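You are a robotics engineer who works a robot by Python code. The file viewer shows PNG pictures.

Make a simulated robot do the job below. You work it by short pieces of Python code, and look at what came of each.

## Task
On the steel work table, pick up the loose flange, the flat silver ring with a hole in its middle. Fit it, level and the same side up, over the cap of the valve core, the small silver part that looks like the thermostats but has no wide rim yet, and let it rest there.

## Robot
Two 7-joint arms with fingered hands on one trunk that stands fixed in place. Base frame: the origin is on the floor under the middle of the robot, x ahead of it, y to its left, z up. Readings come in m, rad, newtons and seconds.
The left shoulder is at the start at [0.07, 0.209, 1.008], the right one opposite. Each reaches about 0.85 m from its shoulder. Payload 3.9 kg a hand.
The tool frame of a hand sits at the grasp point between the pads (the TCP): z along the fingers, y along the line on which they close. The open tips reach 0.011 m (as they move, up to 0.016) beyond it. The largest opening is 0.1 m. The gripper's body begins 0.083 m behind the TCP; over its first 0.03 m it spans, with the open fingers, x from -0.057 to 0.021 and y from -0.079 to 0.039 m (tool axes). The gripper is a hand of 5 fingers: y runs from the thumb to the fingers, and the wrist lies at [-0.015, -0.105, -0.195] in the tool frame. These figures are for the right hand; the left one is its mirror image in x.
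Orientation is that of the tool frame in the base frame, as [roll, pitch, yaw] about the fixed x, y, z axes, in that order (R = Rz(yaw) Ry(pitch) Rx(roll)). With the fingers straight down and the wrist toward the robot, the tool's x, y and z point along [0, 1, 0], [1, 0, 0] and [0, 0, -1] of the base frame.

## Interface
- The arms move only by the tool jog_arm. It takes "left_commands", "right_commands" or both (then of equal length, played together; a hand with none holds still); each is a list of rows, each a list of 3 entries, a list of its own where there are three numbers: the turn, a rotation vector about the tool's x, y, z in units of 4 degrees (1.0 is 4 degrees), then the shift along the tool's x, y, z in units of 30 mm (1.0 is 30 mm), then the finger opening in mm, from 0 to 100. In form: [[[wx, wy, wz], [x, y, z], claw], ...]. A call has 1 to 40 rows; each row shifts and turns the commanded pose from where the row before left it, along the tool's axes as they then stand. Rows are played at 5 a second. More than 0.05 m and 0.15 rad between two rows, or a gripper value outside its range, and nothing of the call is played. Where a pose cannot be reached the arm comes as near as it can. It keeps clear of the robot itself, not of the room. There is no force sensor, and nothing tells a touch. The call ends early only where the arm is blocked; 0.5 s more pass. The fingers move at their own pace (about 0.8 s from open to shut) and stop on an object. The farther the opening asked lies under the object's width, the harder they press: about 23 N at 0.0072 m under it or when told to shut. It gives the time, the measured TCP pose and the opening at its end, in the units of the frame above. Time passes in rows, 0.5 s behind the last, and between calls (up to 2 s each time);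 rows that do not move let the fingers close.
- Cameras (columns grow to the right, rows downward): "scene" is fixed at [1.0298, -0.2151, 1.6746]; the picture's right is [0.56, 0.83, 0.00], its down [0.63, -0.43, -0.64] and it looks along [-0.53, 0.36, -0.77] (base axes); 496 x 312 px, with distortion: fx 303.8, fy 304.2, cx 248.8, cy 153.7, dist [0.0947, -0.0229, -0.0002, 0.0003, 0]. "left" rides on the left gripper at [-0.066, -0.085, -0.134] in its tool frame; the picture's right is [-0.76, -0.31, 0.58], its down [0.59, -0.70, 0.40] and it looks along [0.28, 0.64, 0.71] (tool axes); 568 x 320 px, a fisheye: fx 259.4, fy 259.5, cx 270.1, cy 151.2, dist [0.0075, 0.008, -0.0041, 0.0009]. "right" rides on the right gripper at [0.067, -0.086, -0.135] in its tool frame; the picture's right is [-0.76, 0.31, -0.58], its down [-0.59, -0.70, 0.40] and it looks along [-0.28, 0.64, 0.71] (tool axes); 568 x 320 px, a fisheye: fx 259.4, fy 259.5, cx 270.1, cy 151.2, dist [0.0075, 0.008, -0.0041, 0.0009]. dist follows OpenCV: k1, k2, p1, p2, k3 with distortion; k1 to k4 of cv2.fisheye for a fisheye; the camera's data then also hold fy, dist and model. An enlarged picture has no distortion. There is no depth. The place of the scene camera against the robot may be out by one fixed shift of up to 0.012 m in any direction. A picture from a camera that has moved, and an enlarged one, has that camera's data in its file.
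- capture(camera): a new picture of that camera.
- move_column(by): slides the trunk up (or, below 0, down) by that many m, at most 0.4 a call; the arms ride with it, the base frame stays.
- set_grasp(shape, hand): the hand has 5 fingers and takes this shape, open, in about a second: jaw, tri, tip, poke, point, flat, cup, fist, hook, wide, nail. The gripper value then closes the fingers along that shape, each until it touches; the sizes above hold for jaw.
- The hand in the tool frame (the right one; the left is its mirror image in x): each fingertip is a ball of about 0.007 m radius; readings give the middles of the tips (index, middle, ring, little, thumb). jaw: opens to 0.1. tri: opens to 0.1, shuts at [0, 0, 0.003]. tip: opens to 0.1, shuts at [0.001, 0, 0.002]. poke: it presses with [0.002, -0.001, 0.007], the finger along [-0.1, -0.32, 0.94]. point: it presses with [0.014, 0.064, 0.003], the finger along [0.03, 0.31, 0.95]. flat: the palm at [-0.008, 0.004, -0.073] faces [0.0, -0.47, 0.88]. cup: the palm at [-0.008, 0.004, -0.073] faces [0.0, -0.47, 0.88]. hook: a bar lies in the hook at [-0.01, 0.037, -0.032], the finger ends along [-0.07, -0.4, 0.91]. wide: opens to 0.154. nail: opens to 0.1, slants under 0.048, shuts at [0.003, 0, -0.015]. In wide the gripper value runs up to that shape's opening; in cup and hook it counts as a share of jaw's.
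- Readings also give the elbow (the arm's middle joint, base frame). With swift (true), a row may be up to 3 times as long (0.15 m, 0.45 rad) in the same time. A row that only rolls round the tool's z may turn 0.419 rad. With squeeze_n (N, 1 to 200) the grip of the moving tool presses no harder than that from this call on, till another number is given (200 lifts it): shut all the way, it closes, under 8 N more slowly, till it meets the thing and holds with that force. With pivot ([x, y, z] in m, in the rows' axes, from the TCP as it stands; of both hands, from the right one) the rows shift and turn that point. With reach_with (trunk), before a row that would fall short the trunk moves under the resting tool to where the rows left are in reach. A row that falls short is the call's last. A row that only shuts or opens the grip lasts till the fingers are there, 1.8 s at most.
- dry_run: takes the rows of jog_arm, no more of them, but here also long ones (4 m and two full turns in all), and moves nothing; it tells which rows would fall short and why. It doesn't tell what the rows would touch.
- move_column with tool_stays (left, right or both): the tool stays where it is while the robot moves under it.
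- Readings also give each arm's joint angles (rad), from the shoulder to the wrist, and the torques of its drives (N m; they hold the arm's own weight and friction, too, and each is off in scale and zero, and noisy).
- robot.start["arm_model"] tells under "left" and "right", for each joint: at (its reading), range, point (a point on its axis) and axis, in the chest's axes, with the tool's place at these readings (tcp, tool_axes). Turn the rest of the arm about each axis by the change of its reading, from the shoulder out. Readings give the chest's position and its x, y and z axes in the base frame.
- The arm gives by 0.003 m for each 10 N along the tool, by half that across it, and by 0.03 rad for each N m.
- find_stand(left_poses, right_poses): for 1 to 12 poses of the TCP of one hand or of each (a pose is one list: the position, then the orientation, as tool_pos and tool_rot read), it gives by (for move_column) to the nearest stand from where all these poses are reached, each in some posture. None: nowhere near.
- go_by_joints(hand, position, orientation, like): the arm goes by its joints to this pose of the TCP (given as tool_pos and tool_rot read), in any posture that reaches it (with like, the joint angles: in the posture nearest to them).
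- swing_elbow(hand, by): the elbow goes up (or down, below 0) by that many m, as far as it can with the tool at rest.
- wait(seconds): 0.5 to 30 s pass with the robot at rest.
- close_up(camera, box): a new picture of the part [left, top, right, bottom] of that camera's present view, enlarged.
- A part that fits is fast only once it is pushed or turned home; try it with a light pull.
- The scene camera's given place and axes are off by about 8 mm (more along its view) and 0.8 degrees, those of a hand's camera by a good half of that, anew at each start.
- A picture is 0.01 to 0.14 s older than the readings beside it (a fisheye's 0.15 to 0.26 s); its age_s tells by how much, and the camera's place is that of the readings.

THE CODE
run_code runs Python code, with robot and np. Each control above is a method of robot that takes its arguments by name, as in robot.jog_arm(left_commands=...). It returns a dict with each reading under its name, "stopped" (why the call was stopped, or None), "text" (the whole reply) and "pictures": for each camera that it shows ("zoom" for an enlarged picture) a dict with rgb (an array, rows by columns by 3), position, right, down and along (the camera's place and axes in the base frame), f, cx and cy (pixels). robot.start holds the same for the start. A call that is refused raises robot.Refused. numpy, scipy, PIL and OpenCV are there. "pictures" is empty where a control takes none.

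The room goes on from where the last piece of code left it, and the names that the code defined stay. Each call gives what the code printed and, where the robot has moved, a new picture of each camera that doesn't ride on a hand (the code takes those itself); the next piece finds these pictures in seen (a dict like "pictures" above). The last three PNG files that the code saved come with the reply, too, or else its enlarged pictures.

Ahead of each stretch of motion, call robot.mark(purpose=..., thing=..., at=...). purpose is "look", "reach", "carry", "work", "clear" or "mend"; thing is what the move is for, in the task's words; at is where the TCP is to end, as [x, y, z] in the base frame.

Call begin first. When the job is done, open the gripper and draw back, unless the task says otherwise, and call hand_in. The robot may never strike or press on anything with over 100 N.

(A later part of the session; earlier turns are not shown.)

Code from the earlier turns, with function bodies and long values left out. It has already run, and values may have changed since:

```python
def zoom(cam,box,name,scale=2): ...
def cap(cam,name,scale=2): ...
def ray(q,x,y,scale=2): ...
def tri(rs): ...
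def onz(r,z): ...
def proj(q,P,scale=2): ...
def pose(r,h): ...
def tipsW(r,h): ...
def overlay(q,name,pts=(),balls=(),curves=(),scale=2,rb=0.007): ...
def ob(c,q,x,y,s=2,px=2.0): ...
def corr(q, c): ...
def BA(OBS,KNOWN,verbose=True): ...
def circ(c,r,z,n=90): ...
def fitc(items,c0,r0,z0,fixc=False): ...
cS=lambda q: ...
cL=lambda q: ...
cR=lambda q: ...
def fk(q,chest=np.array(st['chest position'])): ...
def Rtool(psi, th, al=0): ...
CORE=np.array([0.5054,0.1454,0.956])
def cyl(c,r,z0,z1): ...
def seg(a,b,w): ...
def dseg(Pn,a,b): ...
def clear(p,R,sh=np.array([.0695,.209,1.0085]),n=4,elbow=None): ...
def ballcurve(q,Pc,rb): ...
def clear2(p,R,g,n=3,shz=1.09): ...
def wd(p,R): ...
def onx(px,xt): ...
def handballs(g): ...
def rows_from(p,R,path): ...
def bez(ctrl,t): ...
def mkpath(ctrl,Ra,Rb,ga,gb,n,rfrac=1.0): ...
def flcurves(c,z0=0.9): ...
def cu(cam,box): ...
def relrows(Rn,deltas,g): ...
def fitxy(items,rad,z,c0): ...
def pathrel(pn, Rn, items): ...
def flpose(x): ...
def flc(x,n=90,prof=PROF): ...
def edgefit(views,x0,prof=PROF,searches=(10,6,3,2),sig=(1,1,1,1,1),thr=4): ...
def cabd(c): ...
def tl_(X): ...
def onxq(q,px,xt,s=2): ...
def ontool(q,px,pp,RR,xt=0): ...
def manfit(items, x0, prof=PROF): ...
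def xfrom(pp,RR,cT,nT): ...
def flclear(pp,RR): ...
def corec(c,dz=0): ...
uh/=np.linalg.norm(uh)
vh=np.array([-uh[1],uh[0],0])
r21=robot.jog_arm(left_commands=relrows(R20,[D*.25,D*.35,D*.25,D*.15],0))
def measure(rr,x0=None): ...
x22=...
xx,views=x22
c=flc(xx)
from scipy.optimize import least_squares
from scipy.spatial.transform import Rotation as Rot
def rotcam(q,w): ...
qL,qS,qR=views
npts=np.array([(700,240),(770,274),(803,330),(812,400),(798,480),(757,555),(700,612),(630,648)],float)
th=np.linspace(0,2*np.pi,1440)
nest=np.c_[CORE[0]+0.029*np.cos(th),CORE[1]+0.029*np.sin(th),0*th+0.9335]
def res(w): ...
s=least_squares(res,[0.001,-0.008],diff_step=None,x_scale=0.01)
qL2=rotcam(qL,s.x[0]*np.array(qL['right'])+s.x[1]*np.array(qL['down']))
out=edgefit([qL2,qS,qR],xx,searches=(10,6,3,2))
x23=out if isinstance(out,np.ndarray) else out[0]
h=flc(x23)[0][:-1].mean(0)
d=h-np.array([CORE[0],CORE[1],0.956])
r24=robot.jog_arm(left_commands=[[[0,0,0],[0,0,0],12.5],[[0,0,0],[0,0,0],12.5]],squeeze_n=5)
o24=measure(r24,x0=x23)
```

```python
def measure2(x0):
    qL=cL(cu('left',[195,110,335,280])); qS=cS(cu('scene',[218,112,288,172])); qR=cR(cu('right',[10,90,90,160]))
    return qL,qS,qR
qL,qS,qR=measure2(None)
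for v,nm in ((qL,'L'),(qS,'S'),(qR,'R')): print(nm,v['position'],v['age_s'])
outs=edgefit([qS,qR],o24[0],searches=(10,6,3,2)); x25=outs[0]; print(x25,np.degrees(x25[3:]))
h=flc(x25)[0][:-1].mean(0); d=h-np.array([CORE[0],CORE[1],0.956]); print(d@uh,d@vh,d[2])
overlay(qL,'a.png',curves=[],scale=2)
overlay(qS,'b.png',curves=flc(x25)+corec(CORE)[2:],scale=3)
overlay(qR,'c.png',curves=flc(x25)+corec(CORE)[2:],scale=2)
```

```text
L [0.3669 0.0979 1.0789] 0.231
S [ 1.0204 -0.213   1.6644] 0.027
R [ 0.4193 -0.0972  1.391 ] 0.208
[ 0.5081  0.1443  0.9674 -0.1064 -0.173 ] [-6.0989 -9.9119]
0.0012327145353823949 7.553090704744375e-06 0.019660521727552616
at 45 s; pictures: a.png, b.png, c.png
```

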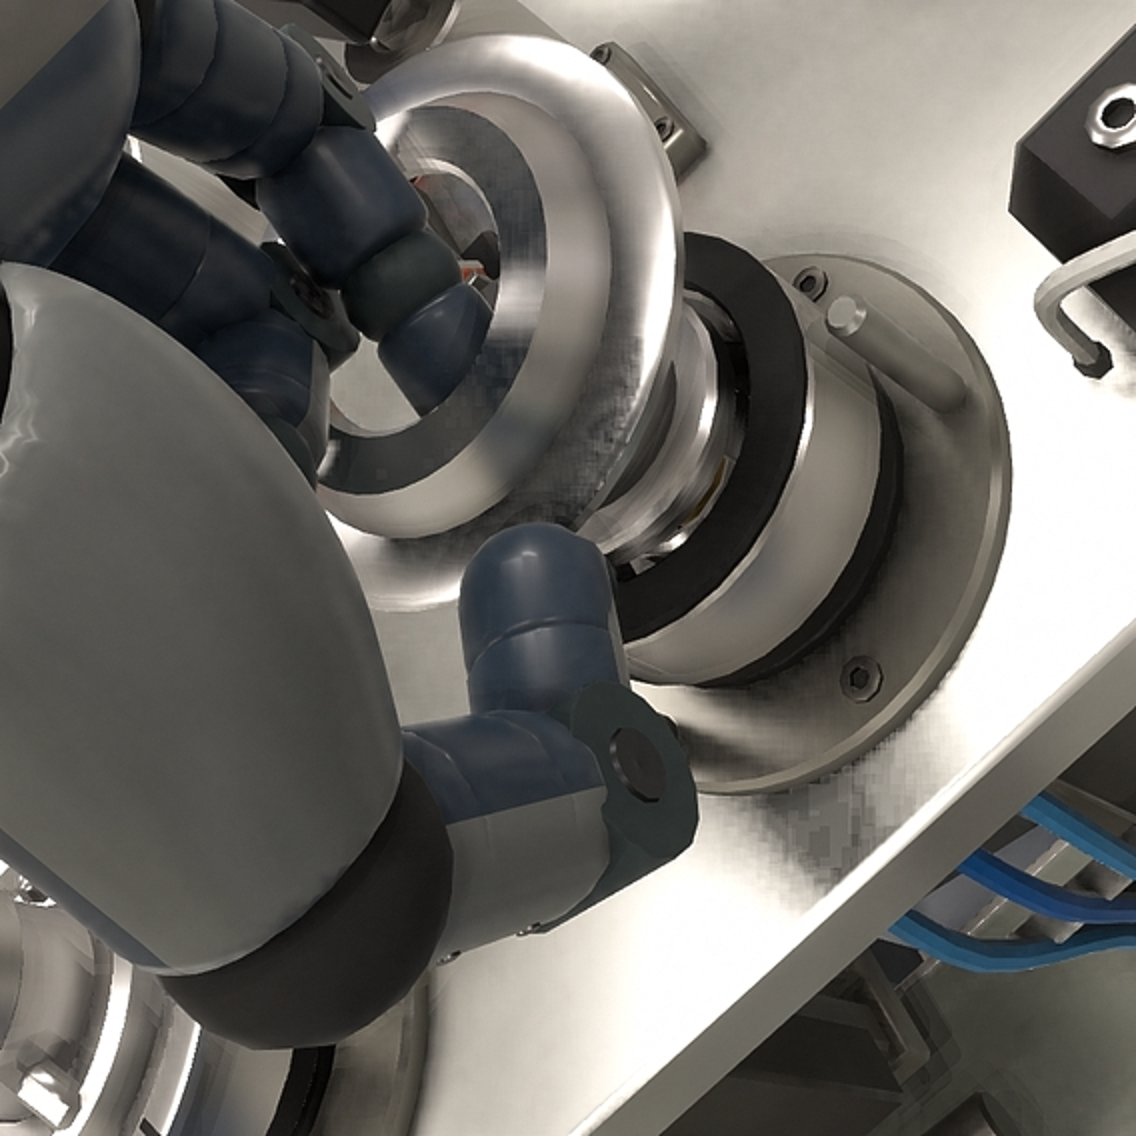

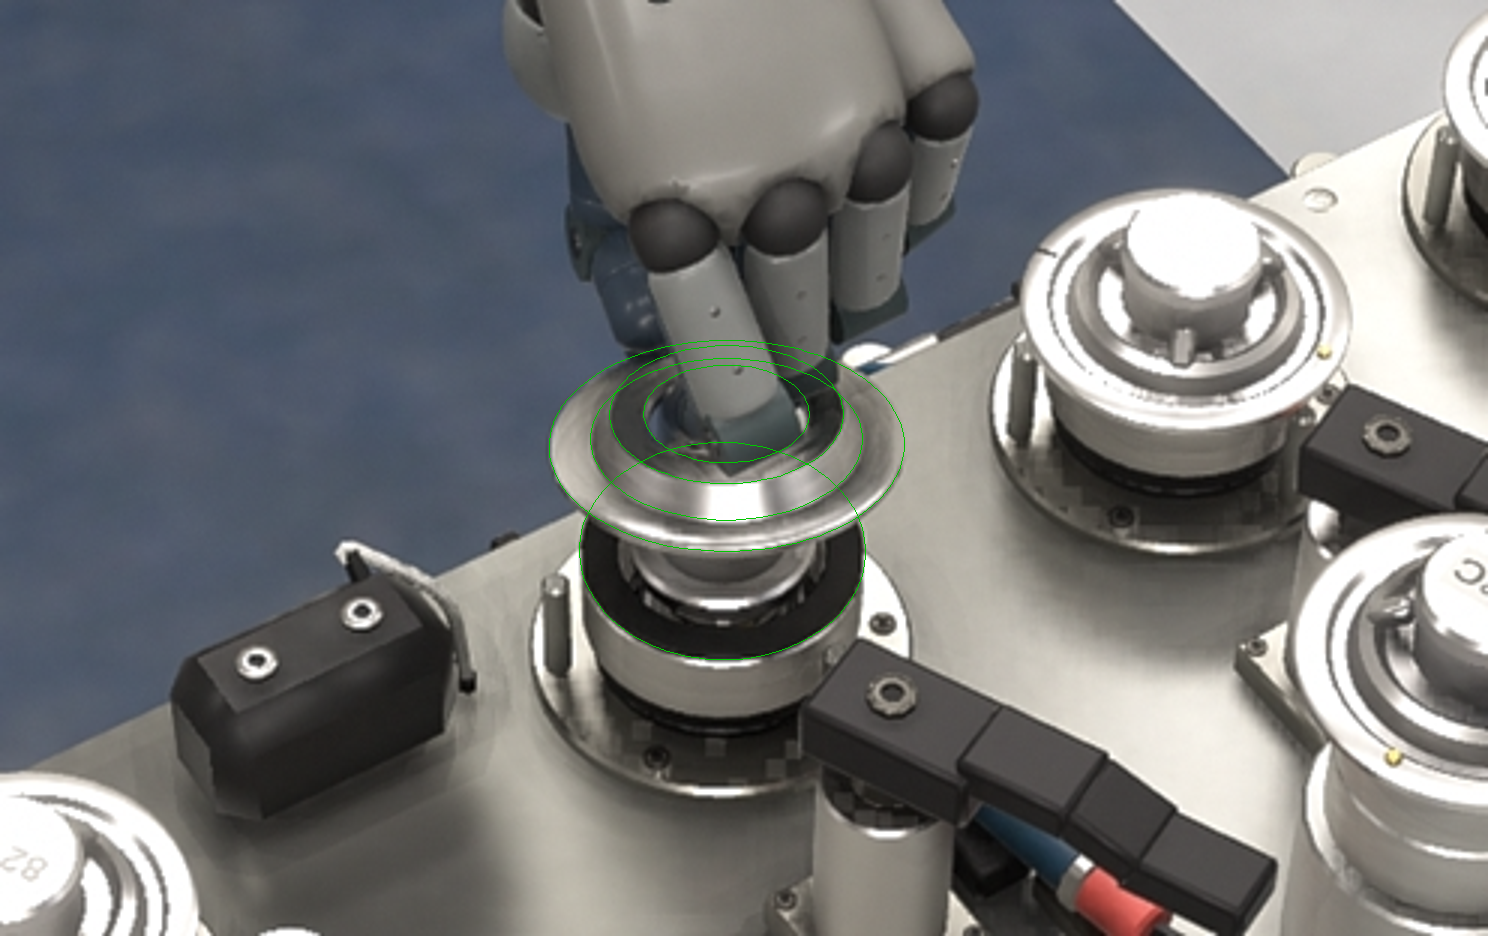

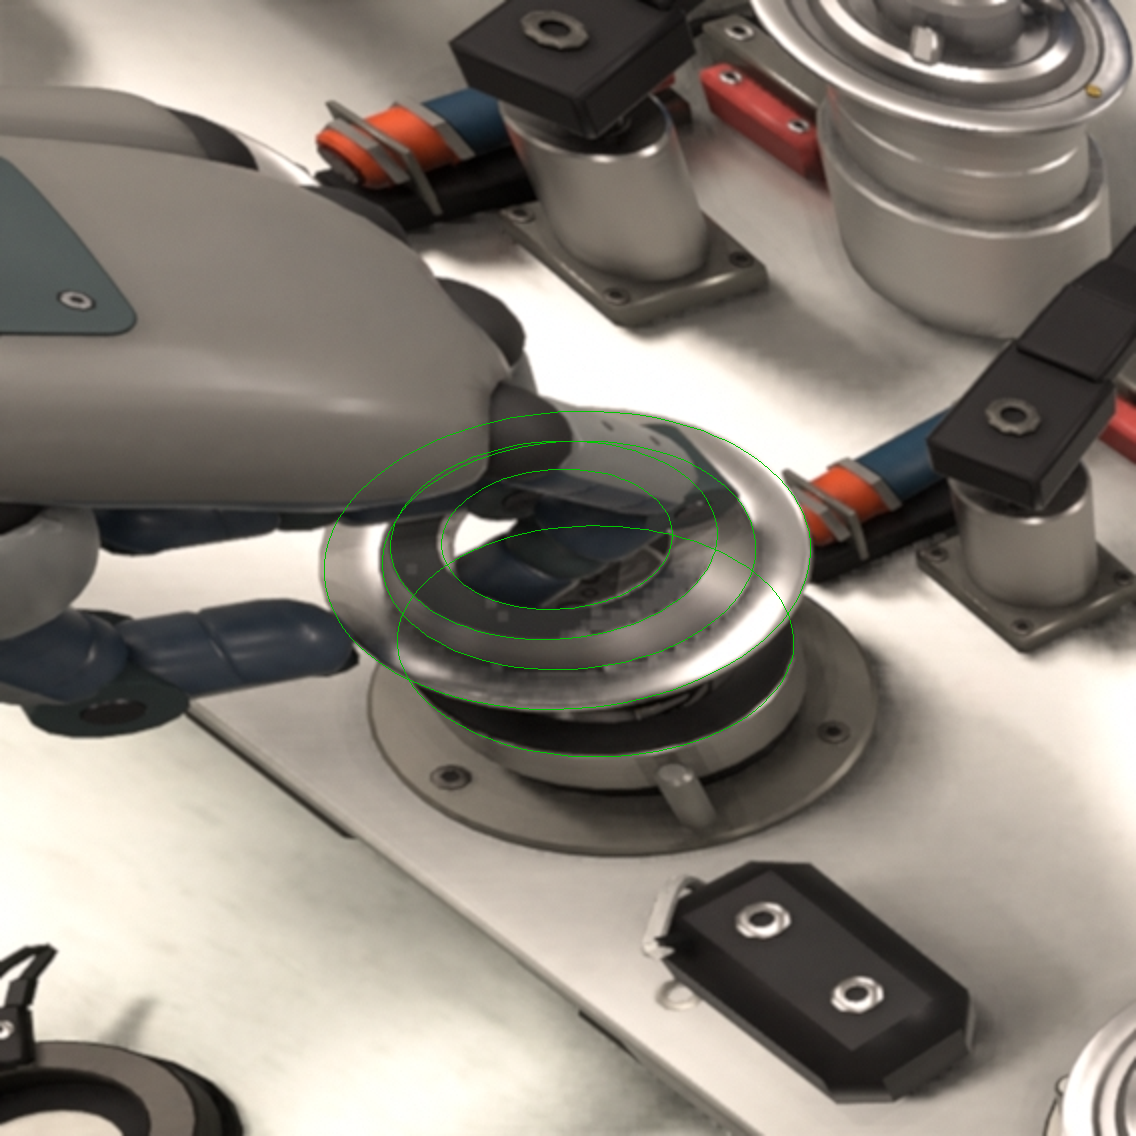

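```python
T=tipsW(r24,'left')
qL=cL(cu('left',[225,125,305,205])); qR=cR(cu('right',[25,112,65,152]))
overlay(qL,'a.png',balls=[T[0],T[4]],scale=2)
overlay(qR,'c.png',balls=[T[0],T[4]],scale=2)
```

```text
at 45 s; pictures: a.png, c.png
```

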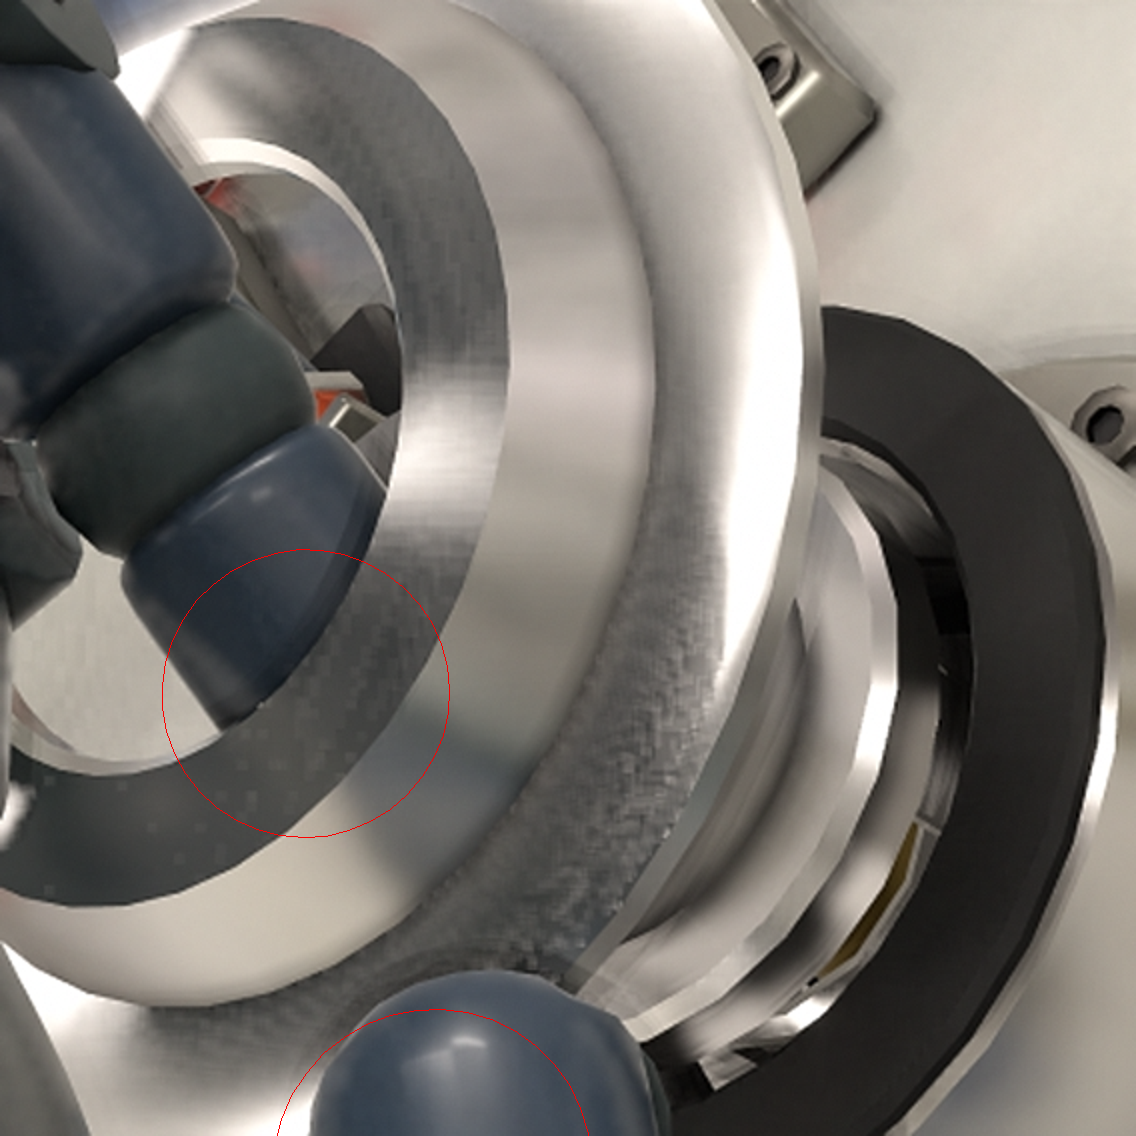

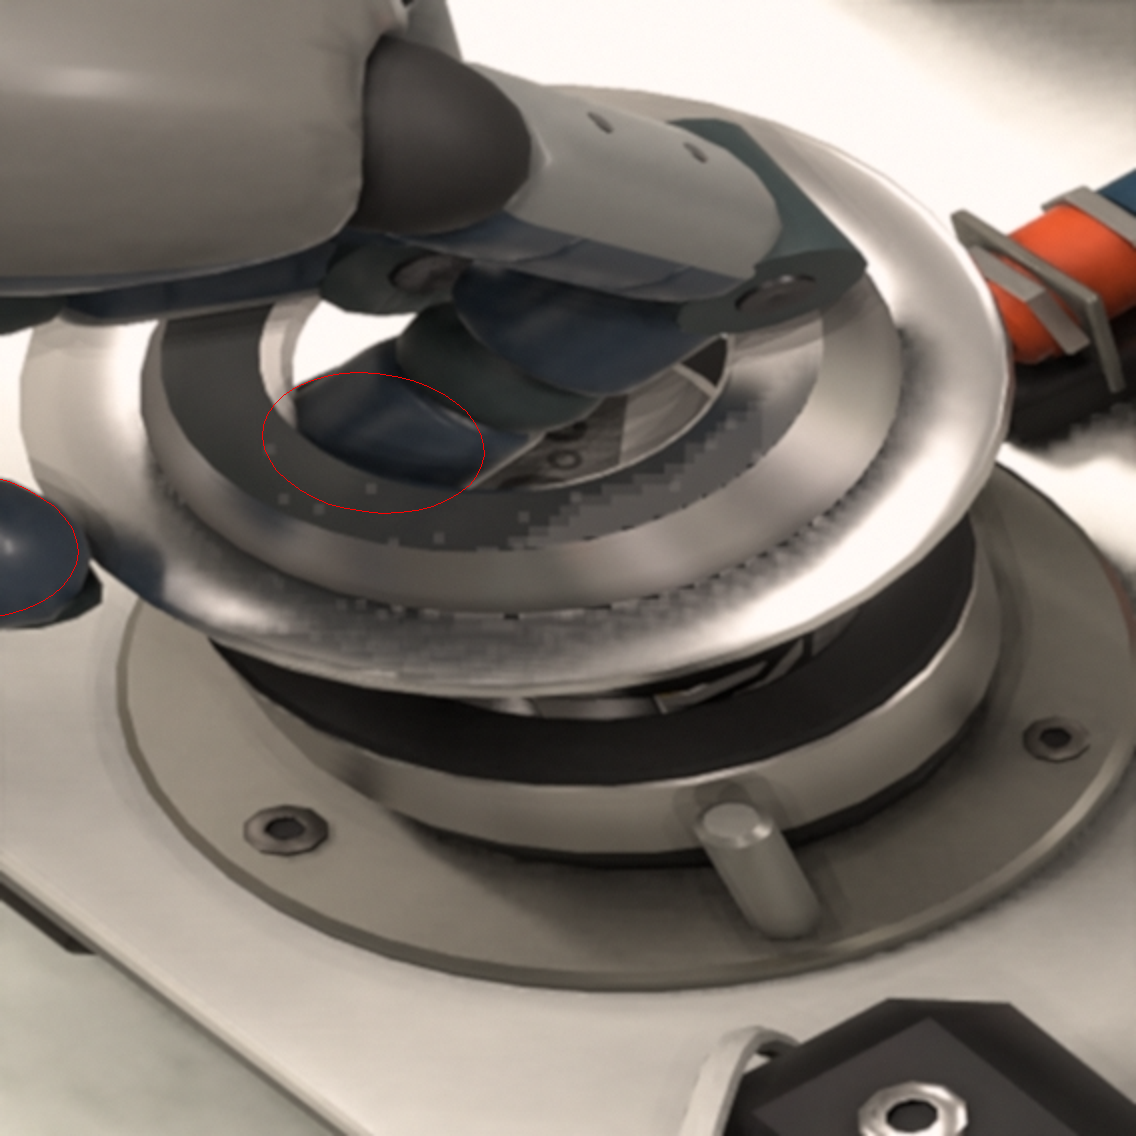

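```python
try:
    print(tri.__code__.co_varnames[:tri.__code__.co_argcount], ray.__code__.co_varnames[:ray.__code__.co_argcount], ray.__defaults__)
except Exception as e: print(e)
def ray2(q,u,v,s=2):
    u=(u+0.5)/s-0.5; v=(v+0.5)/s-0.5
    d=np.array(q['along'])+np.array(q['right'])*(u-q['cx'])/q['f']+np.array(q['down'])*(v-q['cy'])/q['f']
    return np.array(q['position']),d/np.linalg.norm(d)
def tri2(rs):
    A=np.zeros((3,3));b=np.zeros(3)
    for o,d in rs:
        M=np.eye(3)-np.outer(d,d);A+=M;b+=M@o
    P=np.linalg.solve(A,b); return P,[np.linalg.norm(np.cross(P-o,d)) for o,d in rs]
C3=np.array([CORE[0],CORE[1],0])
def uvz(P): d=P-C3; return np.round([d@uh,d@vh,d[2]],4)
for nm,a,b in (('DIP',(175,430),(505,365)),('tip',(345,665),(380,440)),):
    P,e=tri2([ray2(qL,*a),ray2(qR,*b)]); print(nm,uvz(P),np.round(e,4))
print(uvz(T[0]),uvz(T[4]))
import importlib
print(importlib.util.find_spec('numba'),importlib.util.find_spec('mujoco'))
```

```text
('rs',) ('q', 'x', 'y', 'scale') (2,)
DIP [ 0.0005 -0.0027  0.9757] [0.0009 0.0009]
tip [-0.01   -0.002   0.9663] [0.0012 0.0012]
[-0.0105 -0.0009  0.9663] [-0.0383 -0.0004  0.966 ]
at 45 s; pictures: none, as the robot has not moved
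```

```python
import time
poly=np.array([(0.035,0),(0.035,0.0025),(0.0267,0.0025),(0.0229,0.0084),(0.0163,0.0084),(0.0163,0.0059),(0.0215,0.0059),(0.0255,0),(0.035,0)])
def samp(poly,ds=0.0009):
    o=[]
    for a,b in zip(poly[:-1],poly[1:]):
        n=max(1,int(np.ceil(np.linalg.norm(b-a)/ds)))
        o+= [a+(b-a)*i/n for i in range(n)]
    return np.array(o)
HC=0.0035
PF=samp(poly)-[0,HC]; PN=PF*[-1,1]
def sd_caps(X,Z,a,b,r):
    ex=(b[0]-a[0])[:,None]; ez=(b[1]-a[1])[:,None]
    px=X-a[0][:,None]; pz=Z-a[1][:,None]
    t=np.clip((px*ex+pz*ez)/(ex*ex+ez*ez),0,1)
    dx=px-t*ex; dz=pz-t*ez; d=np.sqrt(dx*dx+dz*dz)+1e-12
    return d-r,dx/d,dz/d
def sd_box(X,Z,hw,top,rr):
    qx=np.abs(X)-(hw-rr); qz=Z-(top-rr)
    ox=np.maximum(qx,0); oz=np.maximum(qz,0); d=np.sqrt(ox*ox+oz*oz)
    ins=d<1e-9
    nx=np.where(ins,(qx>qz)*1.0,ox/(d+1e-12))*np.sign(X); nz=np.where(ins,(qx<=qz)*1.0,oz/(d+1e-12))
    return np.where(ins,np.maximum(qx,qz),d)-rr,nx,nz
def sim2(du,mu,motion,T=0.5,dt=1.2e-4,mus=0.4,nail=1):
    N=len(du); ar=np.arange(N)
    th=np.full(N,0.187); x=0.0029-HC*np.sin(th)+du; z=0.9674+HC*np.cos(th)
    vx=np.zeros(N);vz=np.zeros(N);w=np.zeros(N); I=3.7e-4
    # seat the fingers on the flange
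    c,s=np.cos(th)[:,None],np.sin(th)[:,None]
    XN=x[:,None]+c*PN[:,0]-s*PN[:,1]; ZN=z[:,None]+s*PN[:,0]+c*PN[:,1]
    ix=-0.0105+du; iz=np.full(N,0.9663); tx=-0.0383+du; tz=np.full(N,0.9655)
    for _ in range(5):
        d,nx,nz=sd_caps(XN,ZN,(ix,iz),(ix+0.011,iz+0.0094),0.007); k=d.argmin(1); ix=ix+d[ar,k]*nx[ar,k]; iz=iz+d[ar,k]*nz[ar,k]
        d,nx,nz=sd_caps(XN,ZN,(tx,tz),(tx-0.015,tz+0.013),0.007); k=d.argmin(1); tx=tx+(d[ar,k]+1e-5)*nx[ar,k]
    K=1400.**2; Cc=500.; S=np.zeros((12,N)); log=[]
    prev=None
    for it in range(int(T/dt)):
        t=it*dt
        dI,dT=motion(t)
        a=(ix+dI[0],iz+dI[1]); b=(tx+dT[0],tz+dT[1])
        if prev is None: prev=(a,b)
        vI=((a[0]-prev[0][0])/dt,(a[1]-prev[0][1])/dt); vT=((b[0]-prev[1][0])/dt,(b[1]-prev[1][1])/dt); prev=(a,b)
        c,s=np.cos(th)[:,None],np.sin(th)[:,None]
        XN=x[:,None]+c*PN[:,0]-s*PN[:,1]; ZN=z[:,None]+s*PN[:,0]+c*PN[:,1]
        XF=x[:,None]+c*PF[:,0]-s*PF[:,1]; ZF=z[:,None]+s*PF[:,0]+c*PF[:,1]
        cons=[(XN,ZN,sd_caps(XN,ZN,a,(a[0]+0.011,a[1]+0.0094),0.007),vI,mu),
              (XN,ZN,sd_caps(XN,ZN,b,(b[0]-0.015,b[1]+0.013),0.007),vT,mu)]
        if nail:
            cons+=[(XN,ZN,sd_caps(XN,ZN,(a[0]-0.0058,a[1]-0.006),(a[0],a[1]-0.006),0.0008),vI,0.4),
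                   (XN,ZN,sd_caps(XN,ZN,(b[0]+0.0058,b[1]-0.006),(b[0],b[1]-0.006),0.0008),vT,0.4)]
        for X,Z in ((XN,ZN),(XF,ZF)):
            cons+=[(X,Z,sd_box(X,Z,0.0149,0.956,0.0012),(0,0),mus),(X,Z,sd_box(X,Z,0.0188,0.9385,0.0008),(0,0),mus),(X,Z,sd_box(X,Z,0.029,0.933,0.0008),(0,0),mus)]
        fx=np.zeros(N);fz=np.full(N,-9.81);m=np.zeros(N)
        for j,(X,Z,(d,nx,nz),vb,muj) in enumerate(cons):
            k=d.argmin(1); dd=d[ar,k]; on=dd<0
            if not on.any(): S[j]=0; continue
            nx=nx[ar,k];nz=nz[ar,k];rx=X[ar,k]-x;rz=Z[ar,k]-z
            ux=vx-w*rz-vb[0];uz=vz+w*rx-vb[1]
            vn=ux*nx+uz*nz; vt=-ux*nz+uz*nx
            fn=np.where(on,np.maximum(-K*dd-2*Cc*vn,0),0)
            S[j]=np.clip(S[j]-K*vt*dt,-muj*fn,muj*fn)
            ft=np.clip(S[j]-Cc*vt,-muj*fn,muj*fn)
            gx=fn*nx-ft*nz; gz=fn*nz+ft*nx
            fx+=gx;fz+=gz;m+=rx*gz-rz*gx
        vx+=fx*dt;vz+=fz*dt;w+=m/I*dt;x=x+vx*dt;z=z+vz*dt;th=th+w*dt
        if it%100==0: log.append((t,x.copy(),z.copy(),th.copy(),a,b))
    return x,z-HC,np.degrees(th),log
DU=[-0.002,-0.001,0,0.001]; MU=[0.6,0.9,1.2]
OPT=[(0.0018,0.06),(0.004,0.06),(0.0018,0.015),(0.004,0.015)]
G=np.array([(d,m_,o[0],o[1]) for o in OPT for m_ in MU for d in DU])
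def motion(t):
    e=np.minimum(np.maximum(t-0.02,0)*G[:,3],G[:,2])
    return (e,0*e),(-e,0*e)
t0=time.time(); X,Z,TH,log=sim2(G[:,0],G[:,1],motion,T=0.55); print(time.time()-t0)
i=0
for o in OPT:
    print(o)
    for m_ in MU:
        print('  mu',m_,' | '.join('%5.1f %.4f %5.1f'%(X[i+k]*1000,Z[i+k],TH[i+k]) for k in range(len(DU)))); i+=len(DU)
```

```text
3.541945695877075
(0.0018, 0.06)
  mu 0.6   0.9 0.9330  -0.0 |  -0.7 0.9330  -0.0 |   0.2 0.9330   0.0 |  -0.7 0.9330  -0.0
  mu 0.9   1.2 0.9330  -0.0 |  -0.8 0.9330   0.0 |  -0.6 0.9330  -0.0 |  -1.0 0.9330   0.0
  mu 1.2  -1.1 0.9330   0.0 |  -0.7 0.9330   0.0 |  -0.6 0.9330   0.0 |  -1.3 0.9330   0.0
(0.004, 0.06)
  mu 0.6  -0.7 0.9330  -0.0 |  -0.3 0.9330   0.0 |   0.9 0.9330  -0.0 |   2.7 0.9440 -22.8
  mu 0.9  -0.6 0.9330  -0.0 |   0.1 0.9330   0.0 |  -1.2 0.9330   0.0 |   1.6 0.9441 -22.2
  mu 1.2  -0.3 0.9330   0.0 |   0.7 0.9330  -0.0 |  -1.1 0.9330   0.0 |   2.5 0.9440 -22.6
(0.0018, 0.015)
  mu 0.6  -1.8 0.9557 -20.2 |  -1.0 0.9557 -23.8 |  -0.9 0.9538 -24.7 |  -0.7 0.9527 -27.3
  mu 0.9  -1.0 0.9571 -26.5 |  -0.6 0.9564 -28.2 |  -0.5 0.9553 -29.6 |  -0.3 0.9540 -31.1
  mu 1.2  -0.9 0.9572 -26.9 |  -0.6 0.9564 -28.5 |  -0.2 0.9556 -31.9 |  -0.0 0.9546 -33.5
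(0.004, 0.015)
  mu 0.6  -1.1 0.9330   0.0 |  -1.2 0.9330   0.0 |  -1.4 0.9330   0.0 |  -1.2 0.9330   0.0
  mu 0.9  -0.1 0.9555 -33.1 |   0.1 0.9546 -34.6 |   0.2 0.9534 -35.4 |  -1.4 0.9330  -0.0
  mu 1.2   0.0 0.9556 -33.8 |   0.2 0.9548 -35.4 |   0.6 0.9541 -37.8 |  -1.4 0.9330  -0.0
at 45 s; pictures: none, as the robot has not moved
```

```python
def scan(OPT,DU,MU,T=0.9,nail=1):
    G=np.array([(d,m_)+tuple(o) for o in OPT for m_ in MU for d in DU])
    st={'e':np.zeros(len(G)),'t':0}
    def motion(t):
        dt=t-st['t']; st['t']=t
        A,ramp,tau=G[:,2],G[:,3],G[:,4]
        tgt=np.minimum(np.maximum(t-0.02,0)*np.minimum(A/ramp,0.062),A)
        st['e']=st['e']+(tgt-st['e'])*dt/tau
        e=st['e']; return (e,0*e),(-e,0*e)
    X,Z,TH,log=sim2(G[:,0],G[:,1],motion,T=T,nail=nail)
    i=0
    for o in OPT:
        s=''
        for m_ in MU:
            s+='  '+''.join('S' if Z[i+k]<0.934 else ('h' if Z[i+k]>0.950 else ('T' if TH[i+k]<0 else 't')) for k in range(len(DU))); i+=len(DU)
        print(o,s)
DU=[-0.004,-0.003,-0.002,-0.001,0,0.001,0.002]; MU=[0.6,0.9,1.2]
OPT=[(A,ramp,tau) for ramp,tau in ((0.01,0.08),(0.2,0.08)) for A in (0.002,0.003,0.004,0.006,0.009)]
t0=time.time(); scan(OPT,DU,MU); print(time.time()-t0)
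```

```text
(0.002, 0.01, 0.08)   hhhhhhh  hhhhhhh  hhhhhhh
(0.003, 0.01, 0.08)   tShSSTT  hhhhhhT  hhhhhhT
(0.004, 0.01, 0.08)   tShSSST  thhhhST  thhhhST
(0.006, 0.01, 0.08)   SSSSSSS  hhhSSST  hhhSSST
(0.009, 0.01, 0.08)   SSSSSTS  SSSSSSS  SSSSSTS
(0.002, 0.2, 0.08)   hhhhhhh  hhhhhhh  hhhhhhh
(0.003, 0.2, 0.08)   tShhSTT  tShhhhT  hhhhhhT
(0.004, 0.2, 0.08)   tShhSTT  thhhhST  thhhhST
(0.006, 0.2, 0.08)   thhSSST  thhSSSS  thhSSSS
(0.009, 0.2, 0.08)   SSSSSSS  SSSSSST  SSSSSSS
19.54553198814392
at 45 s; pictures: none, as the robot has not moved
```

```python
L=[(v['time'],k,v) for k,v in list(globals().items()) if isinstance(v,dict) and v.get('left_shape')=='nail']
for t,k,v in sorted(L,key=lambda a:a[0]):
    print(t,k,v['left_finger_gap'],v['left_fingertips'][0],v['left_fingertips'][4])
DU=[-0.003,-0.002,-0.0015,-0.001,-0.0005,0,0.0005,0.001,0.002]
OPT=[(A,ramp,tau) for ramp,tau in ((0.01,0.04),(0.2,0.15)) for A in (0.007,0.009,0.011)]
scan(OPT,DU,MU,nail=1); scan(OPT,DU,MU,nail=0)
```

```text
23.1 r9 0.0992 [-0.001, 0.0547, 0.0006] [0.0003, -0.0581, 0.0032]
24.3 r10 0.0699 [0.0001, 0.0353, 0.0004] [-0.0003, -0.0366, 0.0016]
25.8 r11 0.0683 [-0.0019, 0.0243, -0.0013] [-0.0013, -0.027, -0.0024]
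27.1 r12 0.0781 [-0.0002, 0.0463, 0.0014] [0.0001, -0.0464, 0.0028]
28.3 r13 0.0727 [0.0001, 0.0441, 0.0032] [-0.0002, -0.0437, 0.0026]
32.8 r14 0.0 [-0.0046, 0.0041, -0.0178] [-0.0034, -0.0076, -0.0162]
34.1 r15 0.0262 [-0.0019, 0.0212, -0.0139] [-0.002, -0.0206, -0.0149]
35.3 r16 0.027 [-0.0019, 0.0212, -0.0139] [-0.002, -0.0206, -0.0149]
36.4 r17 0.0149 [-0.0038, 0.0127, -0.0149] [-0.0026, -0.0162, -0.016]
37.0 r18 0.0106 [-0.0043, 0.0126, -0.0148] [-0.0031, -0.0143, -0.0161]
38.5 r19 0.0102 [-0.0043, 0.0126, -0.0148] [-0.0025, -0.0124, -0.0162]
43.2 r20 0.0093 [-0.0043, 0.0126, -0.0148] [-0.0025, -0.0124, -0.0162]
44.3 r21 0.0093 [-0.0043, 0.0126, -0.0148] [-0.0025, -0.0124, -0.0162]
45.0 r24 0.0124 [-0.004, 0.0131, -0.0144] [-0.0034, -0.0147, -0.016]
(0.007, 0.01, 0.04)   SSSSSSSTT  SSSTSTTTS  hSSSSSTSS
(0.009, 0.01, 0.04)   SSSSSSSTT  SSSTSTTTS  SSSSSTTSS
(0.011, 0.01, 0.04)   SSSSSSSTT  SSSTSTTTS  SSSSSTTSS
(0.007, 0.2, 0.15)   hSSSSSSSS  hSSSSSSST  hSSSSSSSS
(0.009, 0.2, 0.15)   SSSSSSSSS  SSSSSSSSS  SSSSSSSSS
(0.011, 0.2, 0.15)   SSSSSSSST  SSSSSSSSS  SSSSSSSSS
(0.007, 0.01, 0.04)   SSSSSSSTT  SSSTSTTTS  hSSSSSTSS
(0.009, 0.01, 0.04)   SSSSSSSTT  SSSTSTTTS  SSSSSTTSS
(0.011, 0.01, 0.04)   SSSSSSSTT  SSSTSTTTS  SSSSSTTSS
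(0.007, 0.2, 0.15)   hSSSSSSSS  hSSSSSSST  hSSSSSSSS
(0.009, 0.2, 0.15)   SSSSSSSSS  SSSSSSSSS  SSSSSSSSS
(0.011, 0.2, 0.15)   SSSSSSSSS  SSSSSSSSS  SSSSSSSSS
at 45 s; pictures: none, as the robot has not moved
```

```python
robot.mark(purpose='carry',thing='flange',at=[0.4842,0.1538,0.951])
r26=robot.jog_arm(left_commands=[[[0,0,0],[0,0,0],30],[[0,0,0],[0,0,0],30]])
print(r26['text'][:330])
T=tipsW(r26,'left'); print(uvz(T[0]),uvz(T[4]))
qL,qS,qR=measure2(None)
xs=np.array([.5054,.1454,.933,0,0])
overlay(qL,'a.png',curves=[],scale=2)
overlay(qS,'b.png',curves=flc(xs)[3:],scale=3)
overlay(qR,'c.png',curves=flc(xs)[3:],scale=2)
```

```text
time: 46.3
left_tool_pos: [0.4841, 0.1537, 0.9513]
left_tool_rot: [3.072, -0.038, 1.364]
left_finger_gap: 0.03
left_shape: nail
left_fingertips: [[-0.002, 0.0226, -0.0144], [0.0069, -0.0123, -0.0315], [0.0251, -0.0161, -0.041], [0.0335, -0.0167, -0.0493], [-0.0024, -0.0233, -0.0157]]
left_joint angles: [2.543, 1.117, 0.981, 2.24
[-0.001   0.0011  0.9671] [-0.0469  0.0006  0.9652]
at 46 s; pictures: scene, a.png, b.png, c.png
```

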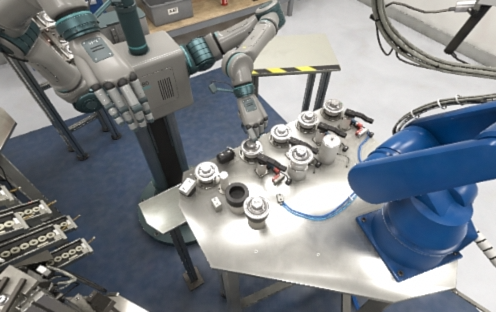

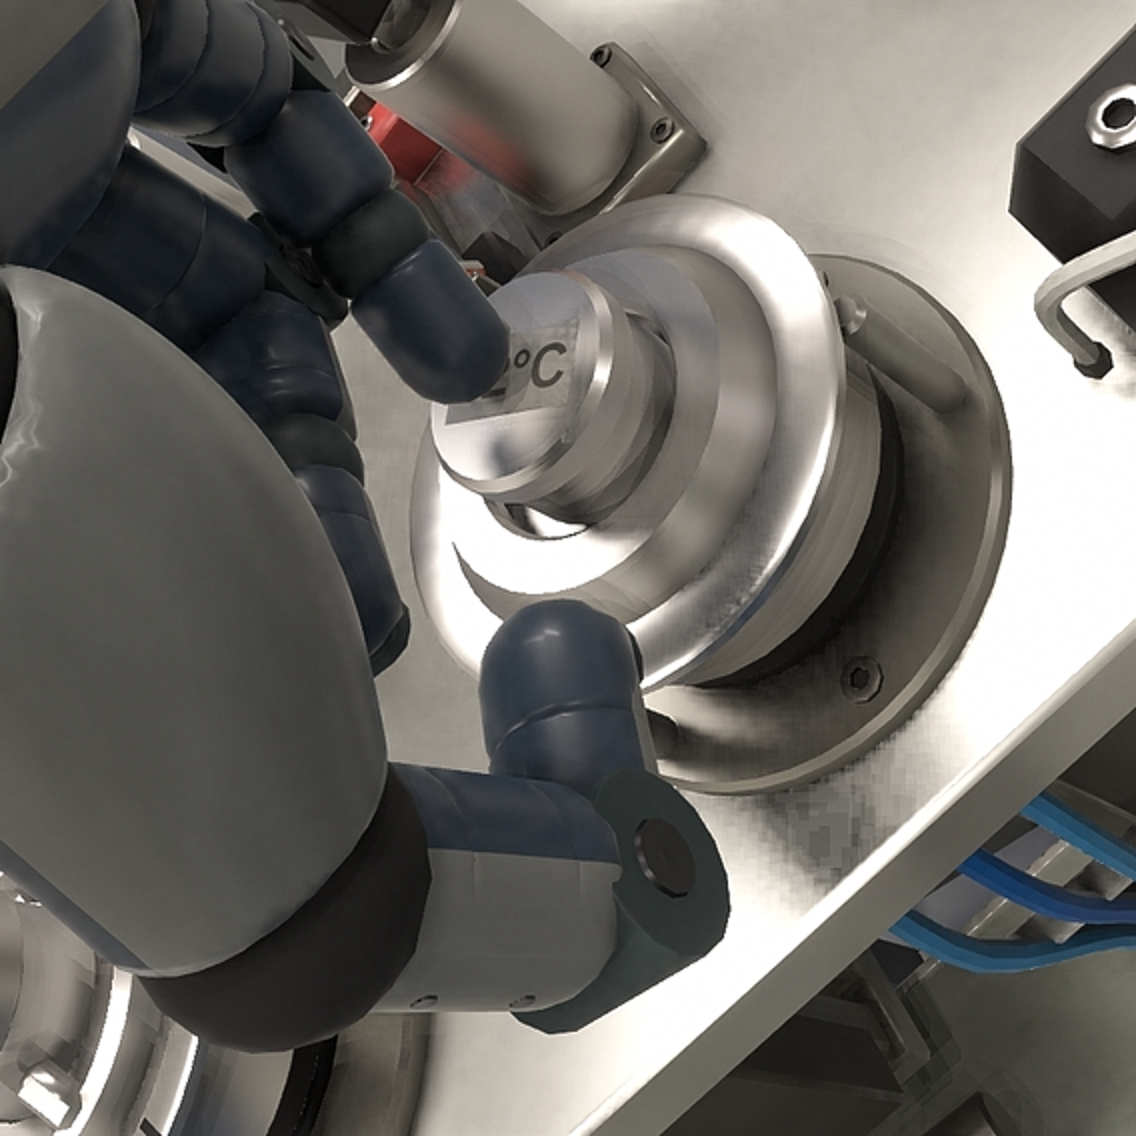

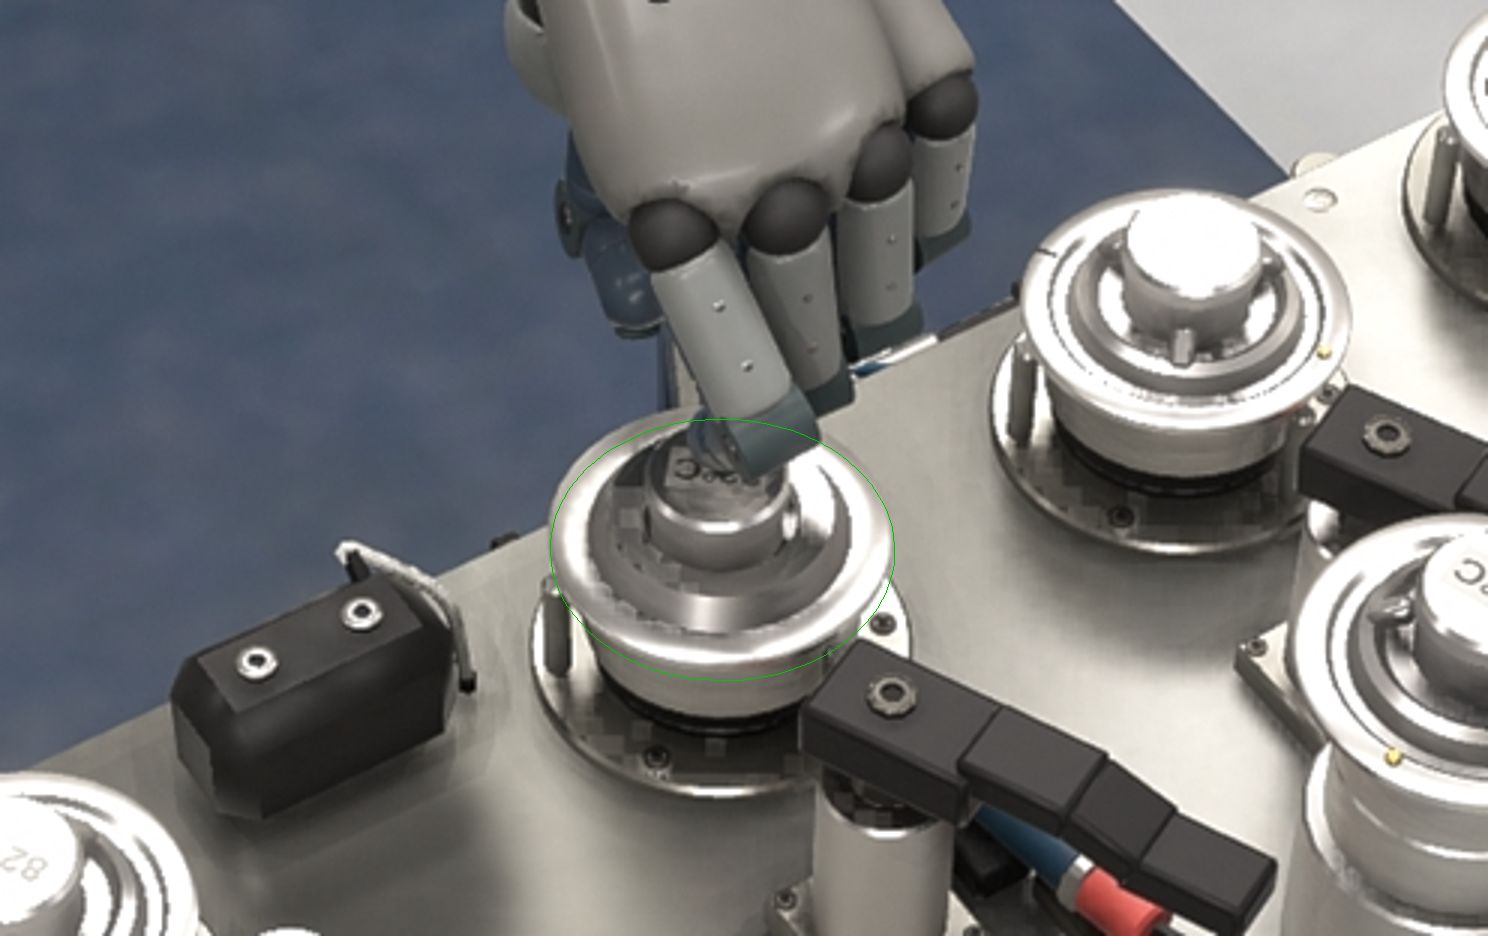

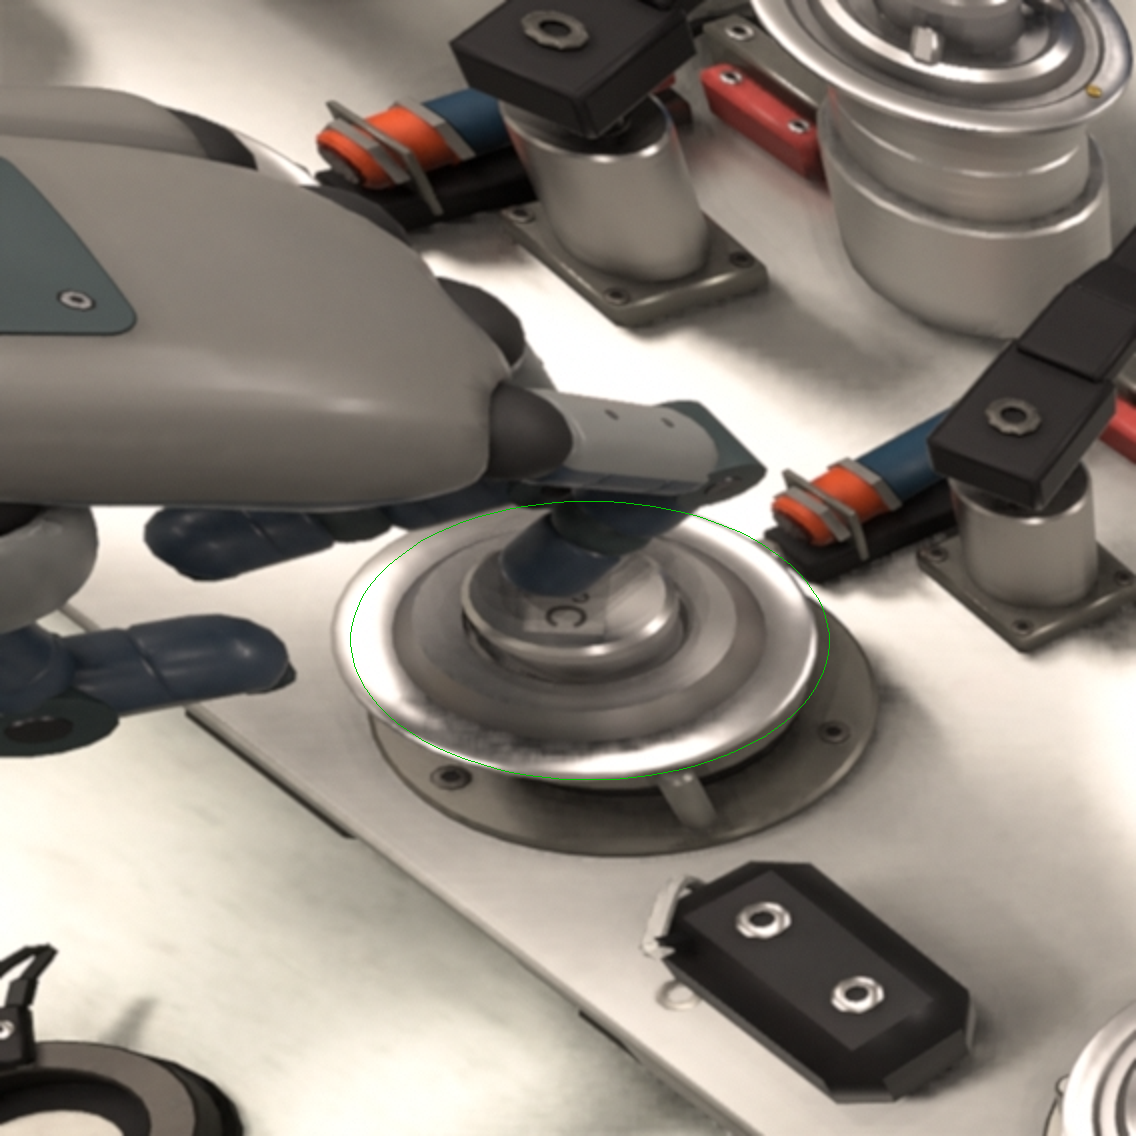

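```python
qL,qS,qR=measure2(None)
# align the left camera on the nest's rim as seen at this same hand pose before the release
npts=np.array([(692,234),(722,240),(760,268),(792,318),(805,385),(795,460),(760,535),(705,597),(625,641)],float)
s=least_squares(res,[0.001,-0.004],x_scale=0.01); print(s.x,np.round(s.fun,1))
qL2=rotcam(qL,s.x[0]*np.array(qL['right'])+s.x[1]*np.array(qL['down']))
for V in ([qS,qR],[qL2,qS,qR]):
    o=edgefit(V,np.array([.5037,.1458,.9355,0,0]),searches=(10,6,3,2)); x27=o[0]; print(np.round(x27[:3],4),np.degrees(x27[3:]),uvz(x27[:3]),o[1:])
overlay(qL2,'a.png',curves=flc(x27)+corec(CORE)[:1],scale=2)
overlay(qS,'b.png',curves=flc(x27)+corec(CORE)[:1],scale=3)
overlay(qR,'c.png',curves=flc(x27)+corec(CORE)[:1],scale=2)
```

```text
[-0.0039 -0.0039] [1.  0.1 2.9 1.8 0.9 2.9 2.1 0.8 4.8]
[0.5036 0.1461 0.9357] [0.7703 0.5427] [-0.0019  0.0003  0.9357] (np.float64(0.46723169522459335), [337, 358])
[0.5036 0.1457 0.9351] [-0.2936 -0.279 ] [-0.0019 -0.0001  0.9351] (np.float64(0.5168040787342263), [317, 342, 345])
at 46 s; pictures: a.png, b.png, c.png
```

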